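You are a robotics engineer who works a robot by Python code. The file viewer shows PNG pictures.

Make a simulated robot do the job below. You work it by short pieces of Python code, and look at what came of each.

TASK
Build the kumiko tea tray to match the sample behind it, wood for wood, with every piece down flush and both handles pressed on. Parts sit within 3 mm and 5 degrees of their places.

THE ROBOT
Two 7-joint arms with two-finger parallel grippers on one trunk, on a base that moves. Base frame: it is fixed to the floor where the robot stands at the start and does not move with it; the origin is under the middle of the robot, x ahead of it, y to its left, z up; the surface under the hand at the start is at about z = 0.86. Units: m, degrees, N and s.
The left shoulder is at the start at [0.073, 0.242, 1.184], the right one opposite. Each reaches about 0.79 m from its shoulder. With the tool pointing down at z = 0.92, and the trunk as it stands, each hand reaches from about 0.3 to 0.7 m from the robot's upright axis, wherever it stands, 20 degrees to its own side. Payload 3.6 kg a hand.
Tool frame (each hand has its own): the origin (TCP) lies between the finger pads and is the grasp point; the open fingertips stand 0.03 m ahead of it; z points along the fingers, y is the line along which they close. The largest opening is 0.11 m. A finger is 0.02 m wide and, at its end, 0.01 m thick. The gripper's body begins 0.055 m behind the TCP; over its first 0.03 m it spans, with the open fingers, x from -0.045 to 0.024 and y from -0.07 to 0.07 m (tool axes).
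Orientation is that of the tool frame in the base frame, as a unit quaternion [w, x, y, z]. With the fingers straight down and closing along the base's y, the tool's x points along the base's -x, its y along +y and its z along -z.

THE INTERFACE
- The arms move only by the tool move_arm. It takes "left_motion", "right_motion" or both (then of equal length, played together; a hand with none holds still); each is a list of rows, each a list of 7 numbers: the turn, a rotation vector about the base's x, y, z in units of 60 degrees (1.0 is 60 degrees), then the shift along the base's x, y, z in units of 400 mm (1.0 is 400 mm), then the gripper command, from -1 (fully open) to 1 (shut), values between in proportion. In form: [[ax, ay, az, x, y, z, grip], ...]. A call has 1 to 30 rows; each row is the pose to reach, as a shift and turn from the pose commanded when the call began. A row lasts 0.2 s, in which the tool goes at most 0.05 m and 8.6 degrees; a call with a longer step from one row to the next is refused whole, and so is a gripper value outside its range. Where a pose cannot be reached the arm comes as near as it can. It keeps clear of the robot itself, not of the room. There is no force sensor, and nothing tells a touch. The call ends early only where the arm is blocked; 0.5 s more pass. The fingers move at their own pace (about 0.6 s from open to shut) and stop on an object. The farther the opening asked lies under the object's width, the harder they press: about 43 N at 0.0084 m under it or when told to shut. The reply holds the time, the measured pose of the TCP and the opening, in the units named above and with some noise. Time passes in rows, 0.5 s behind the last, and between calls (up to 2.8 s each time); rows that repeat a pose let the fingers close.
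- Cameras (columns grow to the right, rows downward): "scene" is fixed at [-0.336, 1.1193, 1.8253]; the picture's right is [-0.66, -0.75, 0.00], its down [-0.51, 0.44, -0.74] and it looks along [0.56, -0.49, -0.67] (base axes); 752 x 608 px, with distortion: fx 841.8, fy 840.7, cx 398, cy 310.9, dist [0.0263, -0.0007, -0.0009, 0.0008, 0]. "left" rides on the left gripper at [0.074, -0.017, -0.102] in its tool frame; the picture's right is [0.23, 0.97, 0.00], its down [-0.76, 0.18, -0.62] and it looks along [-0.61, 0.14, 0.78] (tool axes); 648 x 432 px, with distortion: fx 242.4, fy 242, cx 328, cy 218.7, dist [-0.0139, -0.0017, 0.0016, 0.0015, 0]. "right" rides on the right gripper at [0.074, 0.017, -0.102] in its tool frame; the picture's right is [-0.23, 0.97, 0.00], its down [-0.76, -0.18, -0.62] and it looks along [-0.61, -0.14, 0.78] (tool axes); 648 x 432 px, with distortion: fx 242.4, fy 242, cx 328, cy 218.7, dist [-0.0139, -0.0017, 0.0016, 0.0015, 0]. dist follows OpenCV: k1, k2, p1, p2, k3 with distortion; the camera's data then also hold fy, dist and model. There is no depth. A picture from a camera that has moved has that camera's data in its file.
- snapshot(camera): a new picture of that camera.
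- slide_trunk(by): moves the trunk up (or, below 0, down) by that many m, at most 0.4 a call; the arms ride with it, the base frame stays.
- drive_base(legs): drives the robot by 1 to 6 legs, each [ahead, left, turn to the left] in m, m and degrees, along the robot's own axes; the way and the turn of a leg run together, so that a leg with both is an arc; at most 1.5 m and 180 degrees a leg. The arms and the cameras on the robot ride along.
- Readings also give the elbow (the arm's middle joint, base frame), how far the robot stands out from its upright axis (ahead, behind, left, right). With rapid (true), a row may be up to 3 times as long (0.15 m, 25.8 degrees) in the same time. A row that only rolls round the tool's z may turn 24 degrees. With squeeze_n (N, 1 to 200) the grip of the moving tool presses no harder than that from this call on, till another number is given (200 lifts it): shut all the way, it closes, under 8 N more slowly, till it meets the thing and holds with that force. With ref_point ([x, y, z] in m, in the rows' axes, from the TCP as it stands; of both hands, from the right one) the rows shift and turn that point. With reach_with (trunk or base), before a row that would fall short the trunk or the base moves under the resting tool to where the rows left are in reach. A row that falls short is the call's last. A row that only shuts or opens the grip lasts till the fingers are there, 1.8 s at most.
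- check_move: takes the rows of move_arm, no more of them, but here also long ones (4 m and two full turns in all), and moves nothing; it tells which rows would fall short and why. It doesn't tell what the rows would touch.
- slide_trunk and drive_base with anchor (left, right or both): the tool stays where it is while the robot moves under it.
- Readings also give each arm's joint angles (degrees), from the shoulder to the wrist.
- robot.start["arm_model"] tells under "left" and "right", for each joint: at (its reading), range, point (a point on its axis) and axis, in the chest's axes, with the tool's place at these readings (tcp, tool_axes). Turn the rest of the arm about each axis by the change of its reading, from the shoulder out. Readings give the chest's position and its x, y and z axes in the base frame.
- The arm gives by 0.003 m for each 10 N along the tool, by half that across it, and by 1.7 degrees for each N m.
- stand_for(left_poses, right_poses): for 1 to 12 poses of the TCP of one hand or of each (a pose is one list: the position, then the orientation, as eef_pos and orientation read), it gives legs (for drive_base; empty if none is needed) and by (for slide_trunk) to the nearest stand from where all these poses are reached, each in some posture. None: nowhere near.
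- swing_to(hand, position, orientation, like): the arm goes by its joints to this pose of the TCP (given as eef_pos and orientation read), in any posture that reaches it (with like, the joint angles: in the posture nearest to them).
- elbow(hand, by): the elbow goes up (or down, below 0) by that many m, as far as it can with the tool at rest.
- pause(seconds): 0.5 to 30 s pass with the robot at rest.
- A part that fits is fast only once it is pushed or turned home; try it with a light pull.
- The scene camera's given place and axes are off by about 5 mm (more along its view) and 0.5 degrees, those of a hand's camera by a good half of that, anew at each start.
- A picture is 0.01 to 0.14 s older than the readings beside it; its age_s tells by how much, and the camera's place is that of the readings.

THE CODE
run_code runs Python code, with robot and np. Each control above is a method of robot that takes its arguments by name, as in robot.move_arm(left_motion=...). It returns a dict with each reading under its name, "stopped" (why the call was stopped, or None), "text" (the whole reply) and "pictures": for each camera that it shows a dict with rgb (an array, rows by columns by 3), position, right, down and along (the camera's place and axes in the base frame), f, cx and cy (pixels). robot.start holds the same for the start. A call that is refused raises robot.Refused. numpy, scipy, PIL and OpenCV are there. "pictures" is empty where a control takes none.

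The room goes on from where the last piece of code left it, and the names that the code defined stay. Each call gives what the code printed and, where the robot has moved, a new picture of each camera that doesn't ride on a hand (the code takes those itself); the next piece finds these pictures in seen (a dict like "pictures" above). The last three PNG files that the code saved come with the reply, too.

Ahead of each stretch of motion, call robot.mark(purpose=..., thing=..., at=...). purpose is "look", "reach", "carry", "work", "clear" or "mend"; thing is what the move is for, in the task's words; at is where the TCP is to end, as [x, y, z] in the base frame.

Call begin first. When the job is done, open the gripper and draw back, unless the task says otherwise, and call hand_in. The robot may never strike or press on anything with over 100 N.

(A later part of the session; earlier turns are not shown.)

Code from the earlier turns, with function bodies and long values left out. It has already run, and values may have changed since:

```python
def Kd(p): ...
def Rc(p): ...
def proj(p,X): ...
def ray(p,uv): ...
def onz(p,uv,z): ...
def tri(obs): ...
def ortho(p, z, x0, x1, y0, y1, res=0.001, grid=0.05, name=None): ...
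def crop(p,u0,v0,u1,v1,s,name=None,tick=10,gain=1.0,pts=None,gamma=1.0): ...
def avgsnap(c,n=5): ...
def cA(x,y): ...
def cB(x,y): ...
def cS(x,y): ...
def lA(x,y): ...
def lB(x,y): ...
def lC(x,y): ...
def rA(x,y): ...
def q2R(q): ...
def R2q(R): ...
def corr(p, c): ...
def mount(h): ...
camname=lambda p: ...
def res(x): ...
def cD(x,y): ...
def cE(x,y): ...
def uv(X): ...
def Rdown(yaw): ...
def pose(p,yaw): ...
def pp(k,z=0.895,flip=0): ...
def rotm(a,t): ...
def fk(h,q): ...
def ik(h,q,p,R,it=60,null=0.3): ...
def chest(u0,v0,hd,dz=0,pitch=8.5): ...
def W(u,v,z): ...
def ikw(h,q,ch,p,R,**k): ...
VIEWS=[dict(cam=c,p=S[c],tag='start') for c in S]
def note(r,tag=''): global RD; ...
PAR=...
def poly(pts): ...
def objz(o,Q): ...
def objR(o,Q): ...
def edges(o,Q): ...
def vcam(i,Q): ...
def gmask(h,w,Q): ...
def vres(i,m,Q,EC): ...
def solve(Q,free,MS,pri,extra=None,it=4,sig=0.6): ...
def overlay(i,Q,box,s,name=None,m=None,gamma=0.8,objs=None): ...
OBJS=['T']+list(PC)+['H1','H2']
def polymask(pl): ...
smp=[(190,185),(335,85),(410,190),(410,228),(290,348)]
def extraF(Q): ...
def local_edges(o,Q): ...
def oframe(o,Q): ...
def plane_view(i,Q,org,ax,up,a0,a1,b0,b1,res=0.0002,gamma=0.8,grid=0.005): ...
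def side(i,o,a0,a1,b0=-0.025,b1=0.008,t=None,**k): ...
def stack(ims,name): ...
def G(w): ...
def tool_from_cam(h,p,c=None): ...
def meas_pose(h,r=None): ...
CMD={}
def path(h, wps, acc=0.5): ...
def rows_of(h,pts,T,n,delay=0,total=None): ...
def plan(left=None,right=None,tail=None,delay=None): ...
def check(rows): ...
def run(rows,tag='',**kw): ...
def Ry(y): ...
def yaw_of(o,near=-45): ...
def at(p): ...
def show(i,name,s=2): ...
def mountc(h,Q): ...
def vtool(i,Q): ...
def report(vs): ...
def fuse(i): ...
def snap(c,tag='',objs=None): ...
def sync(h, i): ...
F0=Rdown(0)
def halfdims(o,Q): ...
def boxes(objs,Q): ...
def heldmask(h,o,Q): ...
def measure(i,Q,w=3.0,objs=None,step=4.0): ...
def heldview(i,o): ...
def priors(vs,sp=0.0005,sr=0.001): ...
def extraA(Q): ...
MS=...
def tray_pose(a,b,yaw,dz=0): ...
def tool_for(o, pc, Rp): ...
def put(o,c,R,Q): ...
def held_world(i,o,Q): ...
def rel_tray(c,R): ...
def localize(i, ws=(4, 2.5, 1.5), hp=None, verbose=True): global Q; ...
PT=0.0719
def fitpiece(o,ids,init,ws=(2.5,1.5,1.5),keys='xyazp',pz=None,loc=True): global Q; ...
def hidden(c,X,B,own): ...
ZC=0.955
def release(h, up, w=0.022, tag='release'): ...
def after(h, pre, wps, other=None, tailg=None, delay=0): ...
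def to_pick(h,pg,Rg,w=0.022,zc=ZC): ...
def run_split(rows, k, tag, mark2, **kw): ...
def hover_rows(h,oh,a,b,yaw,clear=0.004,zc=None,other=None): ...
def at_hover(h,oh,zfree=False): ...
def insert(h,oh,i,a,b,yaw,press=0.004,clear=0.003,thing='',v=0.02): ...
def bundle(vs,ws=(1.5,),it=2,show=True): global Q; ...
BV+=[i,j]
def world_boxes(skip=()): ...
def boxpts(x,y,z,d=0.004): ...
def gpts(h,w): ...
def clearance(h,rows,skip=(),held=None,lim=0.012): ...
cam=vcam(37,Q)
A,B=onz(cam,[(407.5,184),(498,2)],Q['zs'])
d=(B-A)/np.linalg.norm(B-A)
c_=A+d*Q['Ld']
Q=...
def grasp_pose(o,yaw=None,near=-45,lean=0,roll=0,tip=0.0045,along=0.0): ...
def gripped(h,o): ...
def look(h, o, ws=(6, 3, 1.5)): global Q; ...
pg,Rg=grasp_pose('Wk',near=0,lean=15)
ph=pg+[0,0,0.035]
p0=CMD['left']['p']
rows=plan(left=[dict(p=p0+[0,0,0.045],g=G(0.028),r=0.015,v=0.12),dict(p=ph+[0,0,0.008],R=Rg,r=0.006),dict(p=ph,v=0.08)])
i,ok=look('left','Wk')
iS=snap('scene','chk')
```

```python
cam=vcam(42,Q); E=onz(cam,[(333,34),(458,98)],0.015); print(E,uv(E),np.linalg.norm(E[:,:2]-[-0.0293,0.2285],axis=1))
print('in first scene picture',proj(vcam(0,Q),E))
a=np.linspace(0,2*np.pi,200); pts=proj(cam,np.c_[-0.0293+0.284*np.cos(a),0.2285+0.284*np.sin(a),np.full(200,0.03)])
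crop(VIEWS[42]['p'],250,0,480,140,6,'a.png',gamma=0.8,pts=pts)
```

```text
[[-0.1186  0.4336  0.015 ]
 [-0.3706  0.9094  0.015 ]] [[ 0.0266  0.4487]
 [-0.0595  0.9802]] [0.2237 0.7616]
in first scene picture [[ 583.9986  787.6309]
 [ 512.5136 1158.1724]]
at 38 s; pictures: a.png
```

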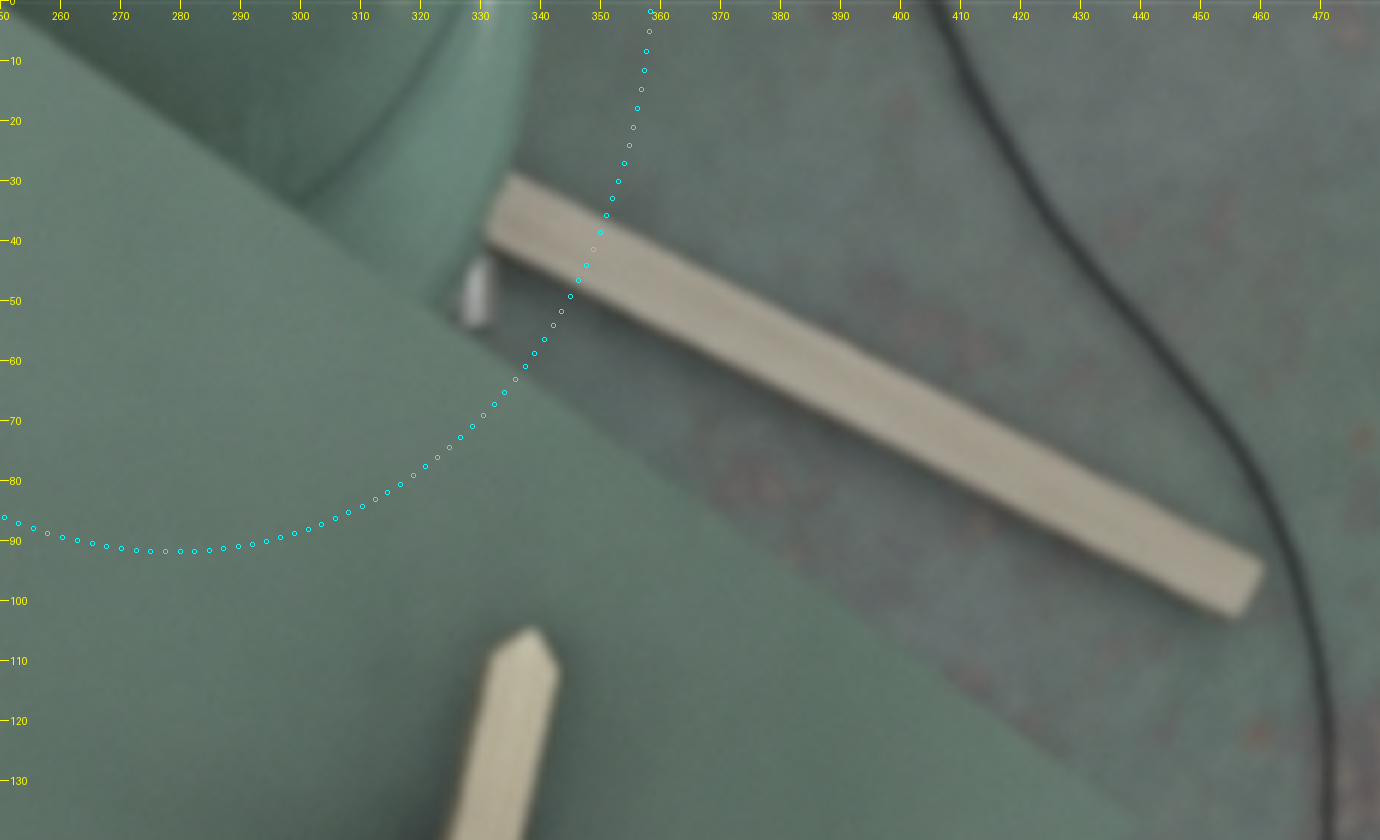

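```python
def descend_grip(h,o,i,thing,purpose='reach',**gp):
    sync(h,i); pg,Rg=grasp_pose(o,**gp); p0=CMD[h]['p']
    rows=plan(**{h:[dict(p=np.r_[pg[:2],p0[2]-0.012],R=Rg,v=0.06,r=0.004),dict(p=pg,v=0.07)]},tail={h:1.0}); clearance(h,rows,(o,),lim=0.008)
    robot.mark(purpose=purpose,thing=thing,at=at(pg)); run(rows,'grip'+o)
    return gripped(h,o)
i,j=descend_grip('left','Wk',42,'light diagonal',purpose='mend',near=0,lean=15)
overlay(j,Q,(260,40,420,220),5,'a.png',MS[j]); print(i,j)
# calibrate the right camera on the strip it holds
VIEWS[39]['tag']='gripC2'; BV+=[34,39,40]; bundle(BV)
```

```text
sync left [-0.95  1.41  0.49] [-0.03 -0.18  0.15]
clear left {'table': 3.2}
gripWk left t 39.6 uvz [0.3216 0.5364] 0.8951 err mm [ 1.  -0.1  0.5] deg [ 0.09 -0.06  0.05] w 0.0059 q [  61.   79.  -75.  135.  116. -101.  104.]
loc {44: (26, 0.08), 45: (31, 0.32)} dv [-0.1 -0.  -0.2  0.2  0.1 -0.1] sd [0.82 1.   0.61 1.12 1.11 1.16] {'Wkh.x': -4.71, 'Wkh.y': 0.02, 'Wkh.a': -0.02}
as it lay, in hand (mm) [ -3.99   1.   -18.9 ] pitch -14.91
44 45
{0: 0.07, 1: 0.08, 2: 0.06, 3: 0.08, 4: 0.08, 5: 0.07, 6: 0.1, 7: 0.07, 8: 0.13, 9: 0.14, 10: 0.13, 11: 0.16, 19: 0.18, 20: 0.13, 21: 0.06, 22: 0.07, 23: 0.1, 24: 0.16, 25: 0.11, 28: 0.12, 29: 0.19, 30: 0.06, 31: 0.07, 32: 0.1, 33: 0.17, 34: 0.12, 39: 0.09, 40: 0.06}
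{'T.x': 0.32178, 'T.y': 0.33813, 'T.a': 0.32791, 'T.z': 0.88604, 'iu': 0.10451, 'iv': 0.14061, 'ou': 0.11718, 'ov': 0.16814, 'sw': 0.00384, 'sd': 0.00496, 'pt': 0.07192, 'hu': 0.03993, 'hv': 0.1579, 'hr': 0.00448, 'zs': 0.87808, 'th': 0.00322, 'Ll': 0.14445, 'Lc': 0.10878, 'Ld': 0.04529, 'nw': 0.00402, 'zh': 0.90984, 'Lh': 0.04975, 'Hw': 0.00667, 'bleftT': 0.28946, 'bleftP': 0.40154, 'brightT': 0.14784, 'brightP': 0.22641, 'bsceneT': 0.07634, 'bsceneP': 0.15332}
scene [-0.0027 -0.0025  0.0064 -0.0008  0.0049 -0.0053]
left [-0.0007 -0.0011 -0.0004 -0.0032  0.0044  0.0058]
right [-0.0012 -0.0001 -0.0014  0.0012  0.0006 -0.0009]
C1h [ -0.07   0.02 -15.52  -0.13   0.25]
C1p (array([ 0.07, 72.05, -0.62]), array([0.02, 0.  , 0.  ]))
C2h [  0.7   -0.05 -17.15   0.57   0.3 ]
L1h [ -0.59   0.05 -15.04  -0.24   0.18]
L1p (array([36.09,  0.46, -0.25]), array([-90.03,  -0.03,   0.  ]))
L2h [  0.16   0.01 -15.84  -0.05   0.05]
L2p (array([-35.74,   0.39,  -0.24]), array([-89.95,   0.01,  -0.  ]))
[ 0.1 -1.6  0.1  0.2  0.2 -0.   0.1  0. ]
at 40 s; pictures: scene, a.png
```

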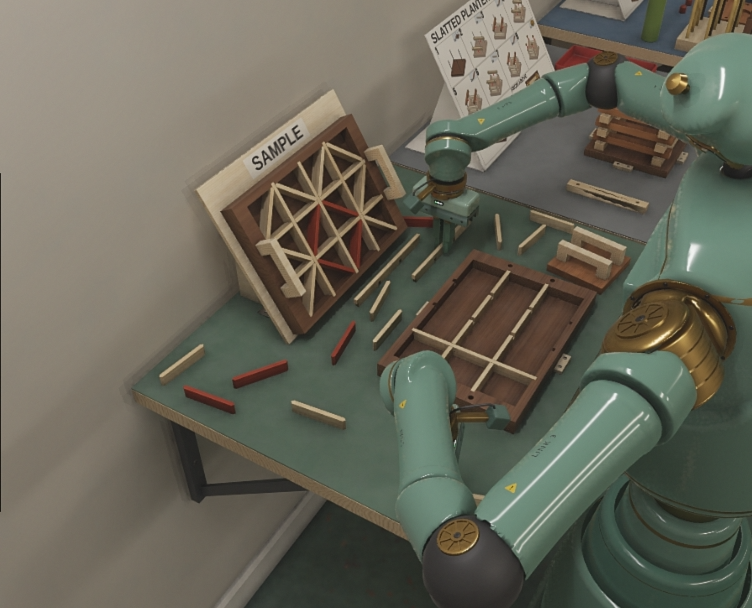

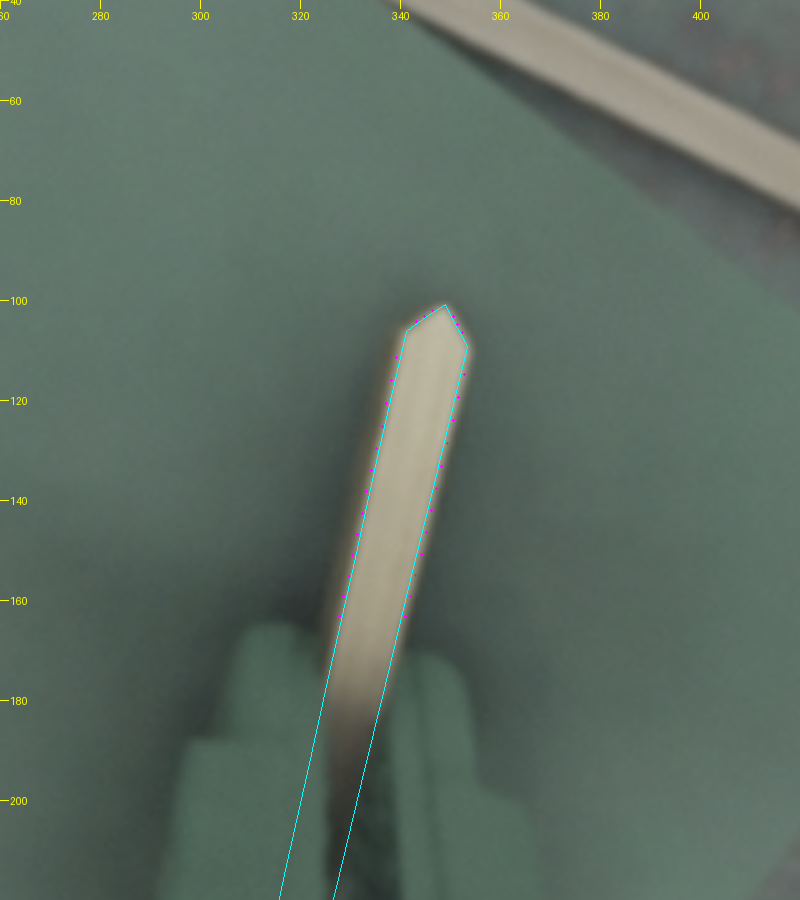

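```python
sync('right',39)
rows,p1=hover_rows('right','C2h',0.00015,-PT+0.0002,0,clear=0.005); check(rows); clearance('right',rows,held='C2h')
robot.mark(purpose='carry',thing='cross strip',at=at(p1))
r=run(rows,'carryC2')
i,j=at_hover('right','C2h'); BV+=[i,j]
bundle(BV)
cw,Rw=held_world(i,'C2h',Q); print(i,'piece rel tray',rel_tray(cw,Rw))
overlay(i,Q,(0,0,648,290),2.2,'a.png',MS[i])
iS=snap('scene','chk'); put('C2w',cw,Rw,Q); VIEWS[iS]['objs']=OBJS+['C2w']; overlay(iS,Q,(400,240,600,400),6,'b.png')
```

```text
sync right [-0.59  0.77  0.87] [-0.14 -0.   -0.19]
check: 15 rows; every row is in reach
clear right {'table': -0.2, 'rim': 5.0, 'L1p': 5.5, 'L2p': 5.6}
carryC2 right t 42.9 uvz [0.4122 0.1449] 0.9256 err mm [-0.3 -0.7 -0.6] deg [0.07 0.26 0.13] w 0.0058 q [ 105.   27. -111.  122. -119.   85. -110.]
loc {46: (856, 0.12), 47: (55, 0.09)} dv [-0.4 -0.5  0.3 -1.2 -0.5 -0.8] sd [0.07 0.07 0.03 0.39 0.25 0.18] {'C2h.x': 0.7, 'C2h.y': -0.06, 'C2h.a': -1.41}
piece rel tray (array([ -0.03, -71.64,  22.  ]), array([0.16, 0.18, 0.02]))
{0: 0.07, 1: 0.09, 2: 0.06, 3: 0.08, 4: 0.08, 5: 0.07, 6: 0.1, 7: 0.07, 8: 0.13, 9: 0.14, 10: 0.13, 11: 0.16, 19: 0.18, 20: 0.14, 21: 0.07, 22: 0.07, 23: 0.1, 24: 0.15, 25: 0.11, 28: 0.12, 29: 0.17, 30: 0.06, 31: 0.07, 32: 0.1, 33: 0.15, 34: 0.12, 39: 0.09, 40: 0.17, 46: 0.09, 47: 0.12}
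{'T.x': 0.32178, 'T.y': 0.33814, 'T.a': 0.32807, 'T.z': 0.88611, 'iu': 0.1045, 'iv': 0.14058, 'ou': 0.11719, 'ov': 0.16814, 'sw': 0.00384, 'sd': 0.00497, 'pt': 0.07191, 'hu': 0.03992, 'hv': 0.15789, 'hr': 0.00447, 'zs': 0.87813, 'th': 0.00322, 'Ll': 0.1445, 'Lc': 0.10876, 'Ld': 0.0453, 'nw': 0.00402, 'zh': 0.91007, 'Lh': 0.04971, 'Hw': 0.00665, 'bleftT': 0.2753, 'bleftP': 0.40587, 'brightT': 0.14261, 'brightP': 0.22413, 'bsceneT': 0.0699, 'bsceneP': 0.15408}
scene [-0.0027 -0.0027  0.0062 -0.0009  0.0049 -0.0056]
left [-0.0007 -0.001  -0.0005 -0.0031  0.0045  0.0057]
right [-0.0012 -0.0001 -0.0014  0.001   0.0005 -0.0012]
C1h [ -0.12   0.02 -15.46  -0.07   0.23]
C1p (array([ 0.  , 75.14, -3.65]), array([ 0.06, -0.  , -0.  ]))
C2h [  0.71  -0.05 -17.13   0.15   0.15]
L1h [ -0.62   0.05 -14.99  -0.21   0.17]
L1p (array([36.08,  0.42, -0.25]), array([-90.03,  -0.04,   0.  ]))
L2h [  0.13   0.01 -15.79  -0.01   0.04]
L2p (array([-35.71,   0.31,  -0.27]), array([-89.95,  -0.  ,   0.  ]))
[ 0.1 -1.6  0.1  0.2  0.2 -0.   0.1 -0. ]
46 piece rel tray (array([ -0.03, -71.42,  22.18]), array([0.23, 0.25, 0.04]))
at 43 s; pictures: scene, a.png, b.png
```

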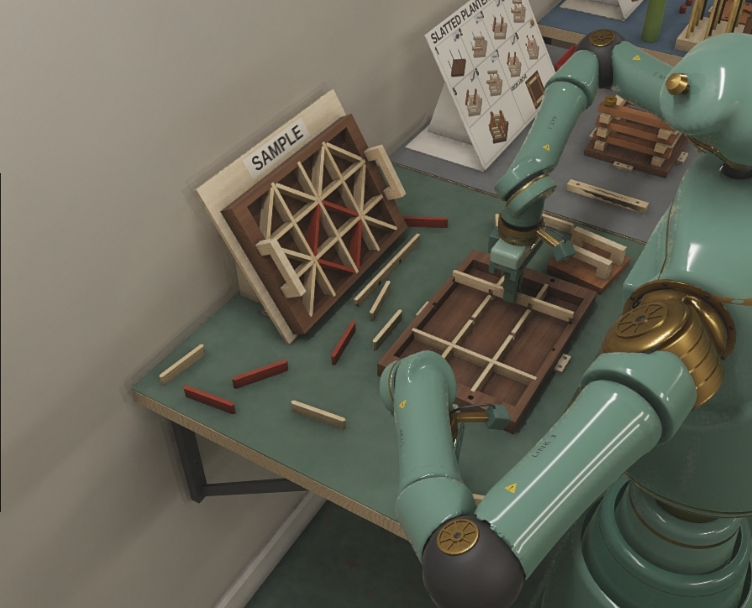

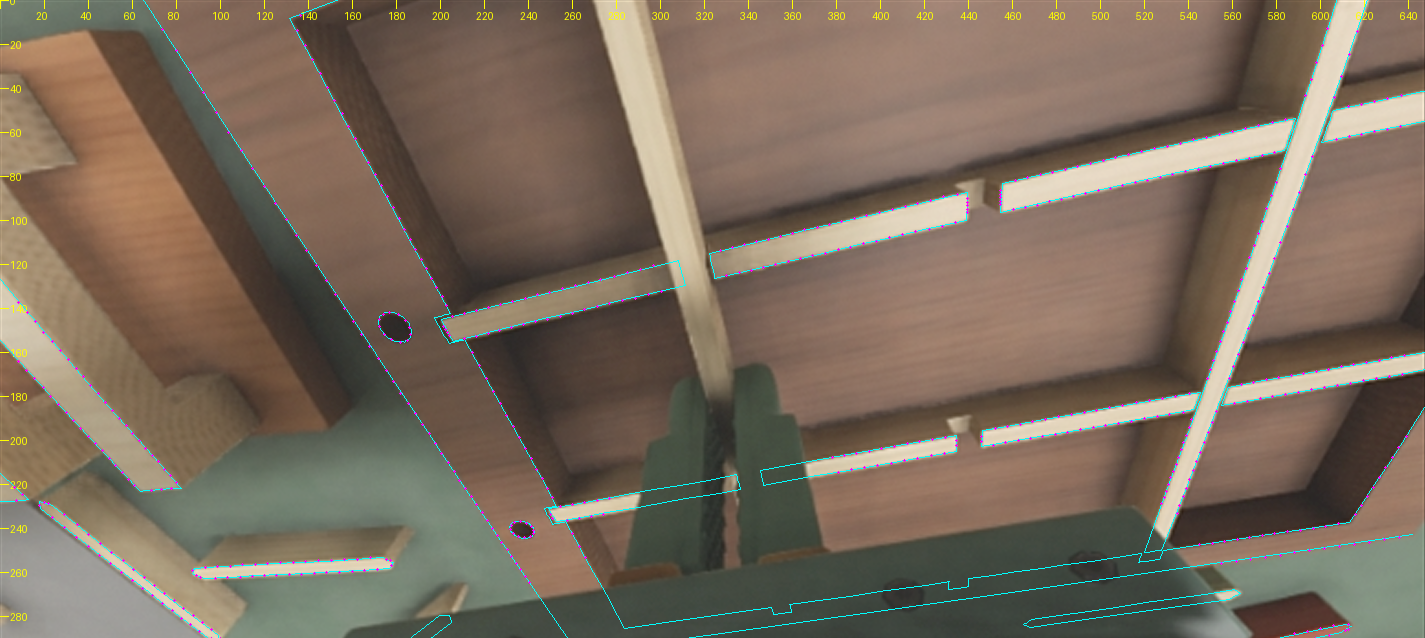

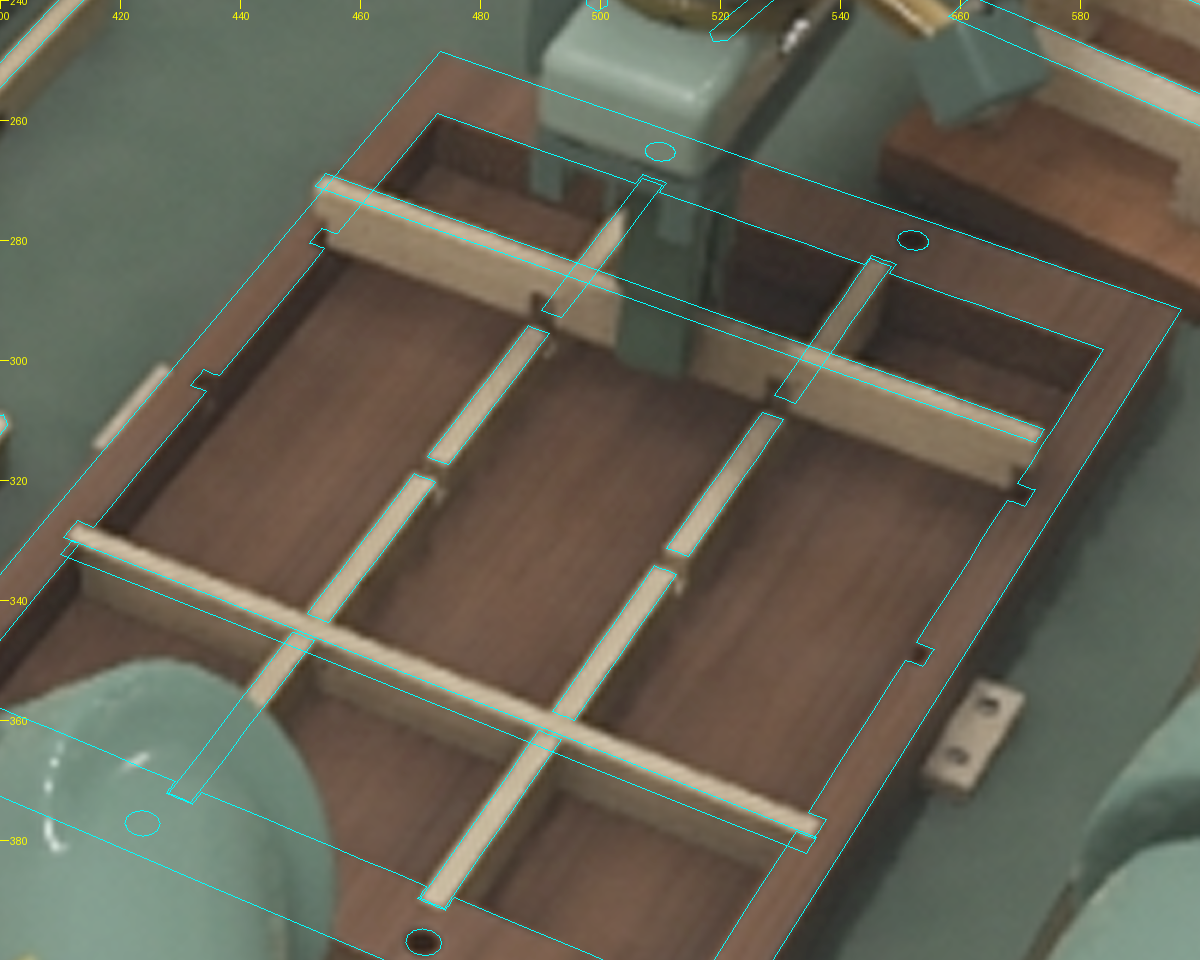

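```python
VIEWS[iS]['objs']=list(OBJS); VIEWS[iS]['mask']=polymask([smp,[(450,200),(600,200),(600,285),(575,322),(450,280)],[(378,350),(450,348),(460,400),(510,402),(510,435),(380,470)],[(590,330),(752,100),(752,608),(380,608),(480,480)]])
M=fitpiece('C1p',[46,iS],tray_pose(0,PT+0.0002,0,-0.0003)); BV.append(iS)
bundle(BV,show=True)
def rehover(h,oh,i):
    localize(i,ws=(1.5,),hp={oh+'.x':(Q[oh+'.x'],0.001),oh+'.y':(0,0.0003),oh+'.a':(0,0.004)}); print('piece rel tray',rel_tray(*held_world(i,oh,Q)))
rehover('right','C2h',46)
i,j=insert('right','C2h',46,0.00015,-PT+0.00015,0,thing='cross strip',clear=0.0025,press=0.0045)
overlay(i,Q,(0,0,648,290),2.2,'a.png',MS[i]); iS=snap('scene','chk'); crop(VIEWS[iS]['p'],400,240,600,400,6,'b.png',gamma=0.8)
```

```text
C1p [46, 48] (array([ 0.63, 72.22, -0.38]), array([ 0.03, -0.03,  0.  ])) sd {'x': 0.75, 'y': 0.27, 'a': 1.45, 'z': 0.11, 'p': 1.61} [(107, 0.09), (60, 0.09)]
{0: 0.07, 1: 0.09, 2: 0.06, 3: 0.08, 4: 0.09, 5: 0.07, 6: 0.1, 7: 0.07, 8: 0.12, 9: 0.15, 10: 0.13, 11: 0.15, 19: 0.18, 20: 0.14, 21: 0.07, 22: 0.07, 23: 0.11, 24: 0.16, 25: 0.11, 28: 0.11, 29: 0.17, 30: 0.07, 31: 0.07, 32: 0.1, 33: 0.14, 34: 0.12, 39: 0.09, 40: 0.14, 46: 0.09, 47: 0.14, 48: 0.08}
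{'T.x': 0.32178, 'T.y': 0.33814, 'T.a': 0.32802, 'T.z': 0.8861, 'iu': 0.1045, 'iv': 0.14057, 'ou': 0.11719, 'ov': 0.16814, 'sw': 0.00384, 'sd': 0.00497, 'pt': 0.07191, 'hu': 0.03992, 'hv': 0.15789, 'hr': 0.00447, 'zs': 0.87813, 'th': 0.00321, 'Ll': 0.14451, 'Lc': 0.10873, 'Ld': 0.04529, 'nw': 0.00402, 'zh': 0.91008, 'Lh': 0.04972, 'Hw': 0.00665, 'bleftT': 0.27704, 'bleftP': 0.41112, 'brightT': 0.1439, 'brightP': 0.2236, 'bsceneT': 0.0656, 'bsceneP': 0.15757}
scene [-0.0023 -0.0028  0.0059 -0.001   0.0046 -0.0055]
left [-0.0007 -0.001  -0.0005 -0.0031  0.0044  0.0057]
right [-0.0012 -0.0001 -0.0014  0.001   0.0005 -0.0011]
C1h [ -0.15   0.02 -15.46  -0.07   0.24]
C1p (array([ 0.55, 72.21, -0.35]), array([ 0.03, -0.02, -0.  ]))
C2h [  0.71  -0.05 -17.12   0.2    0.18]
L1h [ -0.62   0.05 -14.98  -0.22   0.18]
L1p (array([36.08,  0.41, -0.24]), array([-90.03,  -0.03,   0.  ]))
L2h [  0.12   0.01 -15.78  -0.02   0.04]
L2p (array([-35.7 ,   0.29,  -0.27]), array([-89.95,  -0.01,   0.  ]))
[ 0.1 -1.6  0.1  0.1  0.2 -0.   0.1  0. ]
loc {46: (855, 0.09), 47: (55, 0.11)} dv [-0.2 -0.2  0.1  0.1 -0.5 -0.8] sd [0.06 0.06 0.03 0.38 0.24 0.17] {'C2h.x': 0.71, 'C2h.y': -0.07, 'C2h.a': -1.19}
piece rel tray (array([ -0.03, -71.45,  22.2 ]), array([0.16, 0.25, 0.04]))
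sync right [-0.18  0.22 -0.76] [-0.05  0.26  0.27]
insertC2h right t 44.5 uvz [0.4118 0.1453] 0.9018 err mm [-0.8 -0.4  3.1] deg [0.11 0.03 0.02] w 0.0058 q [ 102.   26. -113.  121. -122.   83. -108.]
loc {49: (775, 0.11), 50: (59, 0.11)} dv [-0.9  0.9 -0.5  1.2  0.5  0.7] sd [0.06 0.05 0.03 0.38 0.26 0.18] {'C2h.x': 0.7, 'C2h.y': -0.04, 'C2h.a': -1.35}
piece rel tray (array([  0.44, -72.13,  -0.21]), array([-0.02, -0.06,  0.08]))
at 45 s; pictures: scene, a.png, b.png
```

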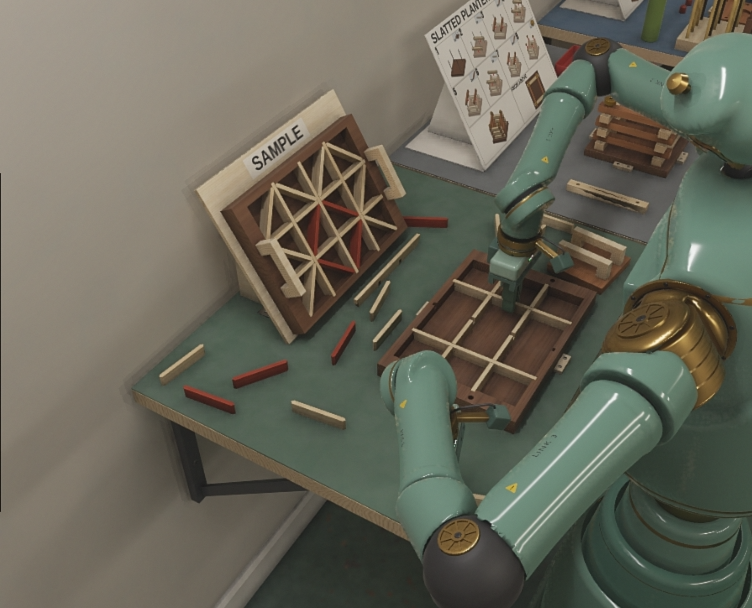

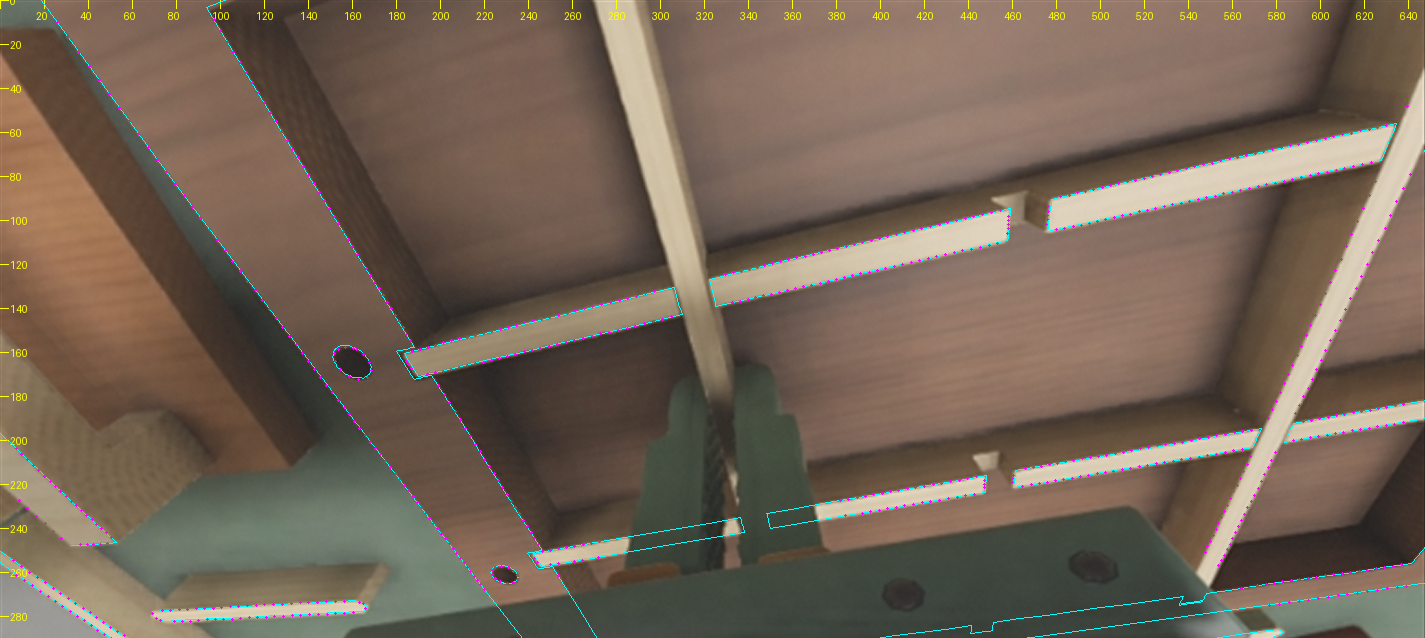

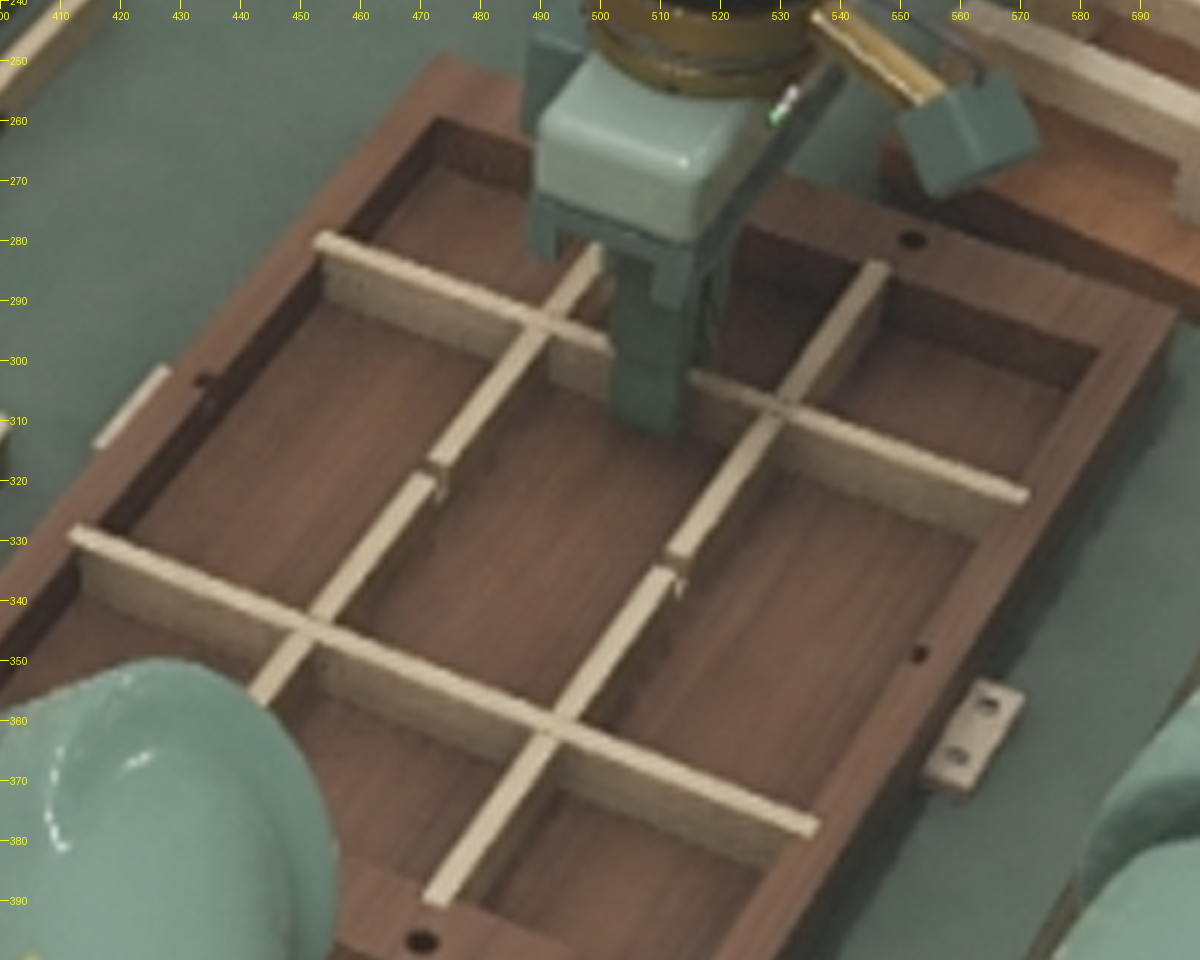

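```python
def placed(o,i,keepyaw=False):
    cw,Rw=held_world(i,o+'h',Q); put(o+'p',cw,Rw,Q); Q[o+'p.p']=0.; Q[o+'p.z']=Q['T.z']-0.0003; OBJS.append(o+'p')
def to_over(h,pg,Rg,w=0.026,zc=ZC,up=0.032):
    p0=CMD[h]['p']
    return [dict(p=np.r_[p0[:2],zc],v=0.16,r=0.03),dict(p=np.r_[pg[:2],zc],R=Rg,g=G(w),r=0.025),dict(p=pg+[0,0,up],v=0.08)]
def ease(h):
    return float(np.clip(RD[h+'_eef_pos'][2]-CMD[h]['p'][2],0,0.012))
placed('C2',49)
pg,Rg=grasp_pose('C3',near=-90)
rows=after('right',release('right',0.004),to_over('right',pg,Rg,w=0.016)); check(rows); clearance('right',rows,('C2p',),lim=0.025)
robot.mark(purpose='clear',thing='cross strip',at=at(np.r_[CMD['right']['p'][:2],ZC]))
r=run_split(rows,2,'toC3',dict(purpose='reach',thing='cross strip',at=at(pg)))
i,ok=look('right','C3'); print(i,ok); overlay(i,Q,(0,0,648,300),2,'a.png',MS[i])
```

```text
check: 17 rows; every row is in reach
clear right {'table': 8.6, 'floor': 0.6, 'L1p': 23.4, 'L2p': 21.9, 'sample': 12.4, 'C3': 19.4}
toC3/1 right t 45.2 uvz [0.4119 0.1459] 0.9026 err mm [-0.9  0.2 -0.1] deg [-0.    0.01  0.02] w 0.0214 q [ 103.   26. -113.  121. -122.   83. -108.]
toC3/2 right t 48.7 uvz [0.6465 0.1591] 0.9267 err mm [ 2.4 -0.4  0.1] deg [ 0.09 -0.07 -0.08] w 0.0165 q [  97.    8. -104.   56. -111.   93.  -70.]
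loc {52: (545, 0.15)} dv [-0.9 -0.2 -1.3  0.5  2.   0.1] sd [0.11 0.17 0.17 0.59 0.65 0.49] {}
C3 moved mm [0.26 0.09] deg 0.03 n 103 res 0.06
52 True
at 49 s; pictures: scene, a.png
```

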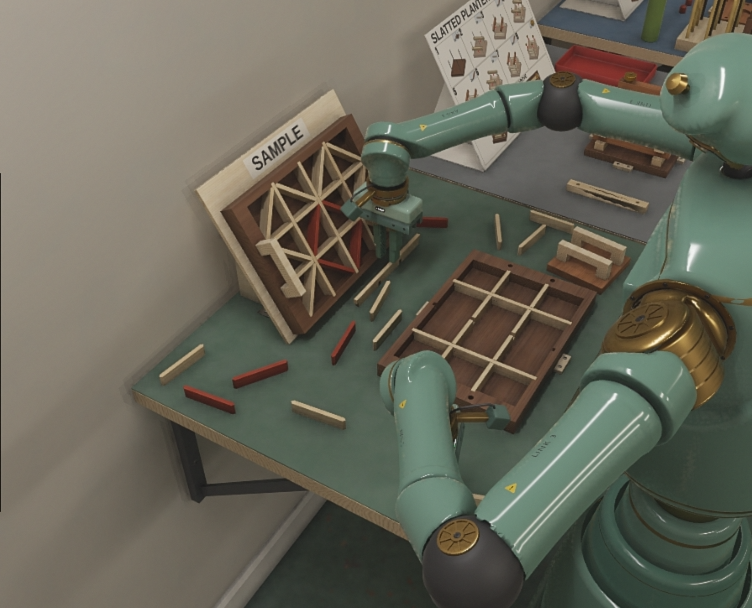

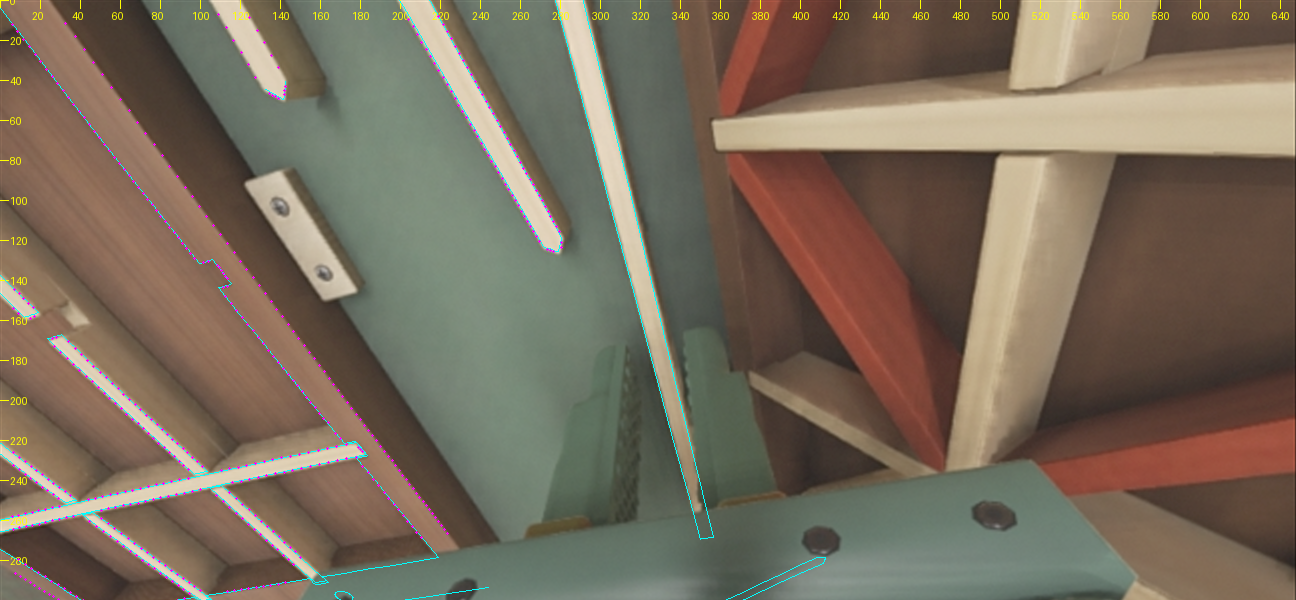

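```python
i,j=descend_grip('right','C3',52,'cross strip',near=-90); print(i,j)
BV+=[52,i,j]; overlay(i,Q,(0,0,648,300),2,'a.png',MS[i])
```

```text
sync right [1.6  0.73 1.  ] [ 0.07 -0.14  0.12]
clear right {'sample': 5.6, 'table': 4.5}
gripC3 right t 50.4 uvz [0.6409 0.16  ] 0.8945 err mm [-3.2 -1.4 -0.1] deg [-0.28  0.2  -0.33] w 0.0056 q [  94.    8. -104.   55. -112.   90.  -69.]
loc {53: (445, 0.17), 54: (61, 0.07)} dv [-0.1  0.6 -1.1  0.2  2.  -0.4] sd [0.1  0.13 0.14 0.62 0.68 0.54] {'C3h.x': -0.16, 'C3h.y': -0.18, 'C3h.a': 1.09}
as it lay, in hand (mm) [ -0.18   2.61 -17.34] pitch 0.17
53 54
at 50 s; pictures: scene, a.png
```

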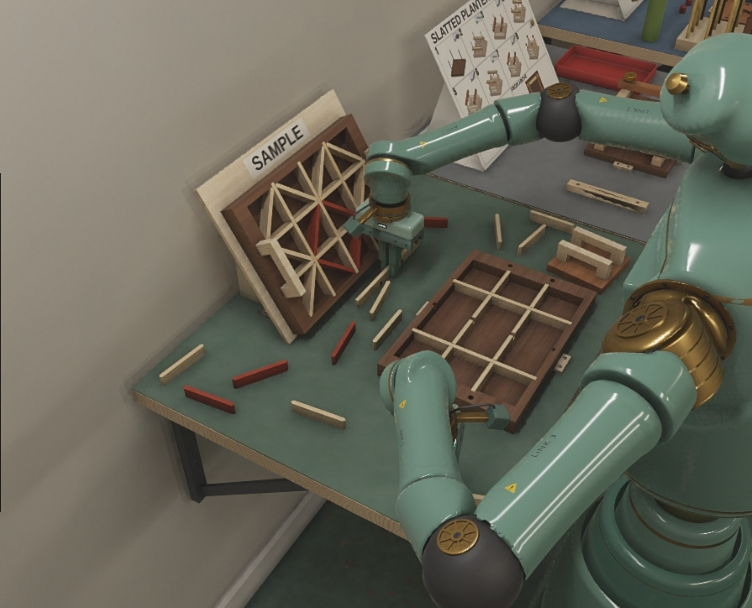

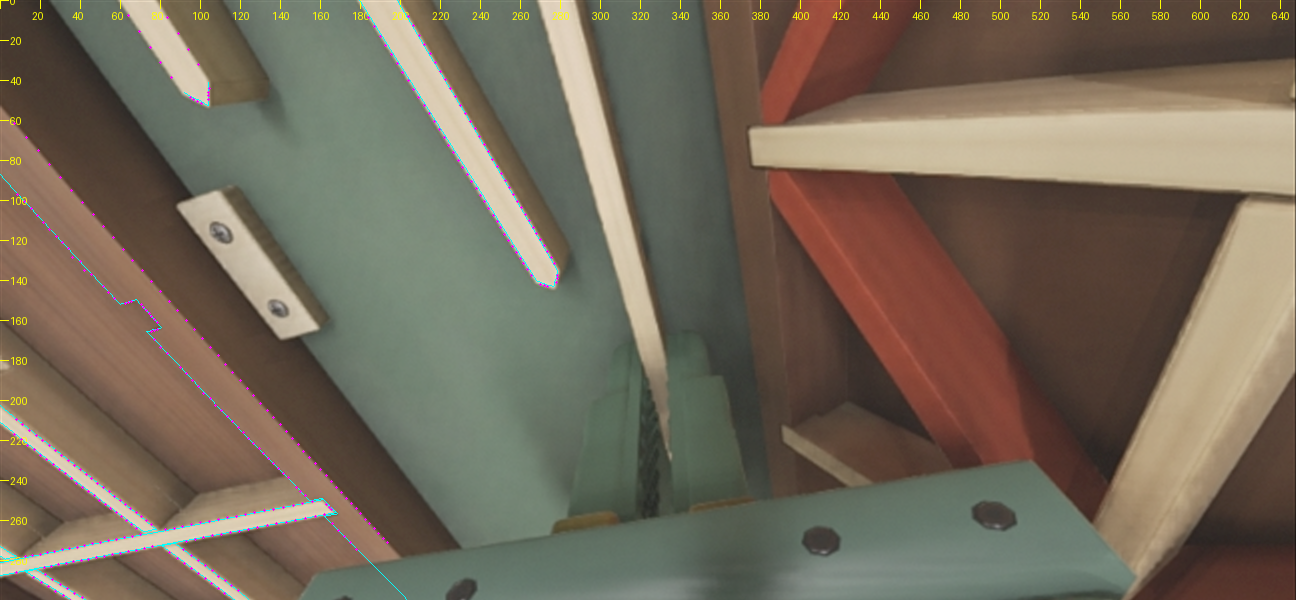

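```python
k=snap('right','rest'); VIEWS[k]['held']='C3h'; localize(k); print((vtool(k,Q)[0]-vtool(53,Q)[0])*1000, np.abs(VIEWS[k]['p']['rgb'].astype(int)-VIEWS[53]['p']['rgb']).mean())
sync('right',k)
rows,p1=hover_rows('right','C3h',0.00015,0.0002,0,clear=0.005); check(rows); clearance('right',rows,held='C3h')
robot.mark(purpose='carry',thing='cross strip',at=at(p1))
r=run(rows,'carryC3')
i,j=at_hover('right','C3h'); print(i,j)
```

```text
loc {55: (445, 0.18)} dv [-0.   0.6 -1.1  0.2  2.  -0.4] sd [0.1  0.13 0.14 0.61 0.68 0.54] {}
[0.0109 0.0094 0.0235] 7.71406559594574
sync right [-2.44 -0.98  0.82] [-0.21  0.08 -0.15]
check: 15 rows; every row is in reach
clear right {'sample': 10.0, 'table': -0.0, 'rim': 5.0, 'L1p': 5.5, 'L2p': 5.6}
carryC3 right t 53.9 uvz [0.4133 0.2181] 0.9236 err mm [-0.3  0.5 -2.8] deg [ 0.19  0.09 -0.2 ] w 0.0056 q [ 104.   14. -109.  114. -116.   85. -105.]
loc {56: (983, 0.1), 57: (56, 0.14)} dv [-2.   0.8 -0.5  1.4  0.8  0.5] sd [0.06 0.06 0.03 0.39 0.23 0.18] {'C3h.x': -0.17, 'C3h.y': -0.28, 'C3h.a': -2.45}
piece rel tray (array([ 0.79, -0.68, 21.12]), array([-0.34,  0.07,  0.36]))
56 57
at 54 s; pictures: scene
```

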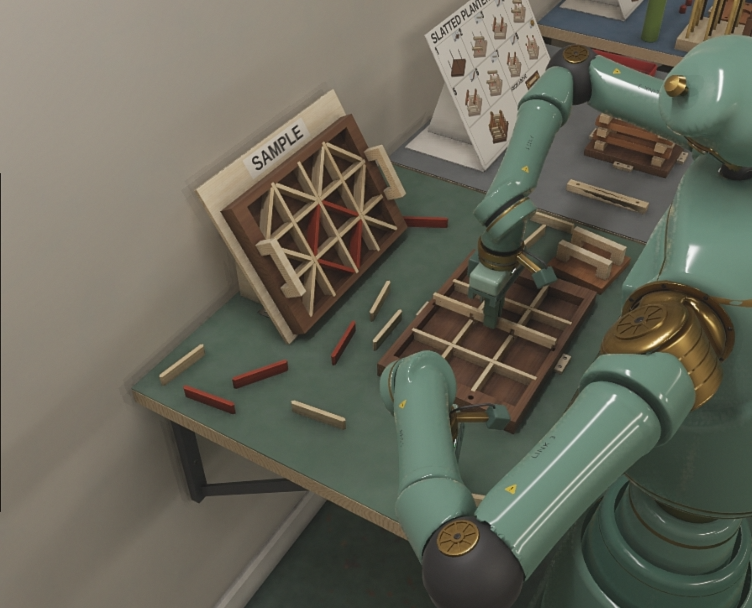

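```python
BV+=[56,57]
M=fitpiece('C2p',[52,56],None,keys='xya',loc=False)
bundle(BV)
Q['C3h.y']=-0.0001; Q['C3h.a']=0.; print(rel_tray(*held_world(56,'C3h',Q)))
i,j=insert('right','C3h',56,0.00015,0.0002,0,thing='cross strip',clear=0.002,press=0.0045)
overlay(i,Q,(0,0,648,290),2.2,'a.png',MS[i]); iS=snap('scene','chk'); crop(VIEWS[iS]['p'],400,240,600,400,6,'b.png',gamma=0.8); print(i)
```

```text
C2p [52, 56] (array([ -0.42, -72.06,  -0.3 ]), array([0.01, 0.  , 0.  ])) sd {'x': 0.32, 'y': 0.12, 'a': 0.62} [(80, 0.17), (114, 0.09)]
{0: 0.07, 1: 0.09, 2: 0.06, 3: 0.08, 4: 0.08, 5: 0.07, 6: 0.1, 7: 0.07, 8: 0.13, 9: 0.15, 10: 0.14, 11: 0.15, 19: 0.19, 20: 0.14, 21: 0.07, 22: 0.07, 23: 0.11, 24: 0.15, 25: 0.11, 28: 0.11, 29: 0.17, 30: 0.06, 31: 0.07, 32: 0.1, 33: 0.14, 34: 0.12, 39: 0.09, 40: 0.18, 46: 0.1, 47: 0.11, 48: 0.08, 52: 0.09, 53: 0.11, 54: 0.16, 56: 0.09, 57: 0.17}
{'T.x': 0.32182, 'T.y': 0.33821, 'T.a': 0.32757, 'T.z': 0.88597, 'iu': 0.10449, 'iv': 0.14062, 'ou': 0.11722, 'ov': 0.16821, 'sw': 0.00385, 'sd': 0.00498, 'pt': 0.07189, 'hu': 0.03991, 'hv': 0.15796, 'hr': 0.00448, 'zs': 0.87811, 'th': 0.00322, 'Ll': 0.14456, 'Lc': 0.10871, 'Ld': 0.04532, 'nw': 0.00402, 'zh': 0.90999, 'Lh': 0.04972, 'Hw': 0.00665, 'bleftT': 0.26669, 'bleftP': 0.40412, 'brightT': 0.1443, 'brightP': 0.22704, 'bsceneT': 0.06077, 'bsceneP': 0.15509}
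scene [-0.003  -0.0022  0.0061 -0.0006  0.005  -0.0052]
left [-0.0007 -0.0011 -0.0004 -0.0034  0.0042  0.0062]
right [-0.0012 -0.0001 -0.0016  0.0013  0.0005 -0.001 ]
C1h [ -0.11   0.03 -15.51  -0.2    0.3 ]
C1p (array([ 0.49, 72.31, -0.3 ]), array([-0.  , -0.03, -0.  ]))
C2h [  0.58  -0.02 -16.92   0.     0.06]
C2p (array([ -0.94, -72.2 ,  -0.76]), array([ 0.02, -0.02,  0.  ]))
C3h [ -0.32  -0.1  -16.62   0.18   0.09]
L1h [ -0.61   0.05 -15.01  -0.3    0.21]
L1p (array([35.98,  0.39, -0.15]), array([-90.02,  -0.03,   0.  ]))
L2h [  0.14   0.02 -15.82  -0.11   0.09]
L2p (array([-35.84,   0.31,  -0.18]), array([-89.97,  -0.04,   0.  ]))
[ 0.1 -1.6  0.1  0.2  0.2  0.   0.1  0.   0.1  0. ]
(array([ 0.68, -0.34, 21.69]), array([-0.2 , -0.13,  0.31]))
sync right [ 0.93 -0.38 -2.16] [ 0.28  0.13 -0.16]
insertC3h right t 55.7 uvz [0.4148 0.2173] 0.9018 err mm [1.  0.2 3.7] deg [-0.08 -0.24  0.12] w 0.0056 q [ 102.   12. -111.  112. -118.   83. -104.]
loc {58: (930, 0.09), 59: (61, 0.11)} dv [-0.7 -0.7 -0.5  0.4 -0.5 -0.6] sd [0.05 0.06 0.02 0.39 0.21 0.16] {'C3h.x': -0.32, 'C3h.y': -0.14, 'C3h.a': -2.24}
piece rel tray (array([ 0.68, -0.07, -0.67]), array([-0.02, -0.15, -0.21]))
58
at 56 s; pictures: scene, a.png, b.png
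```

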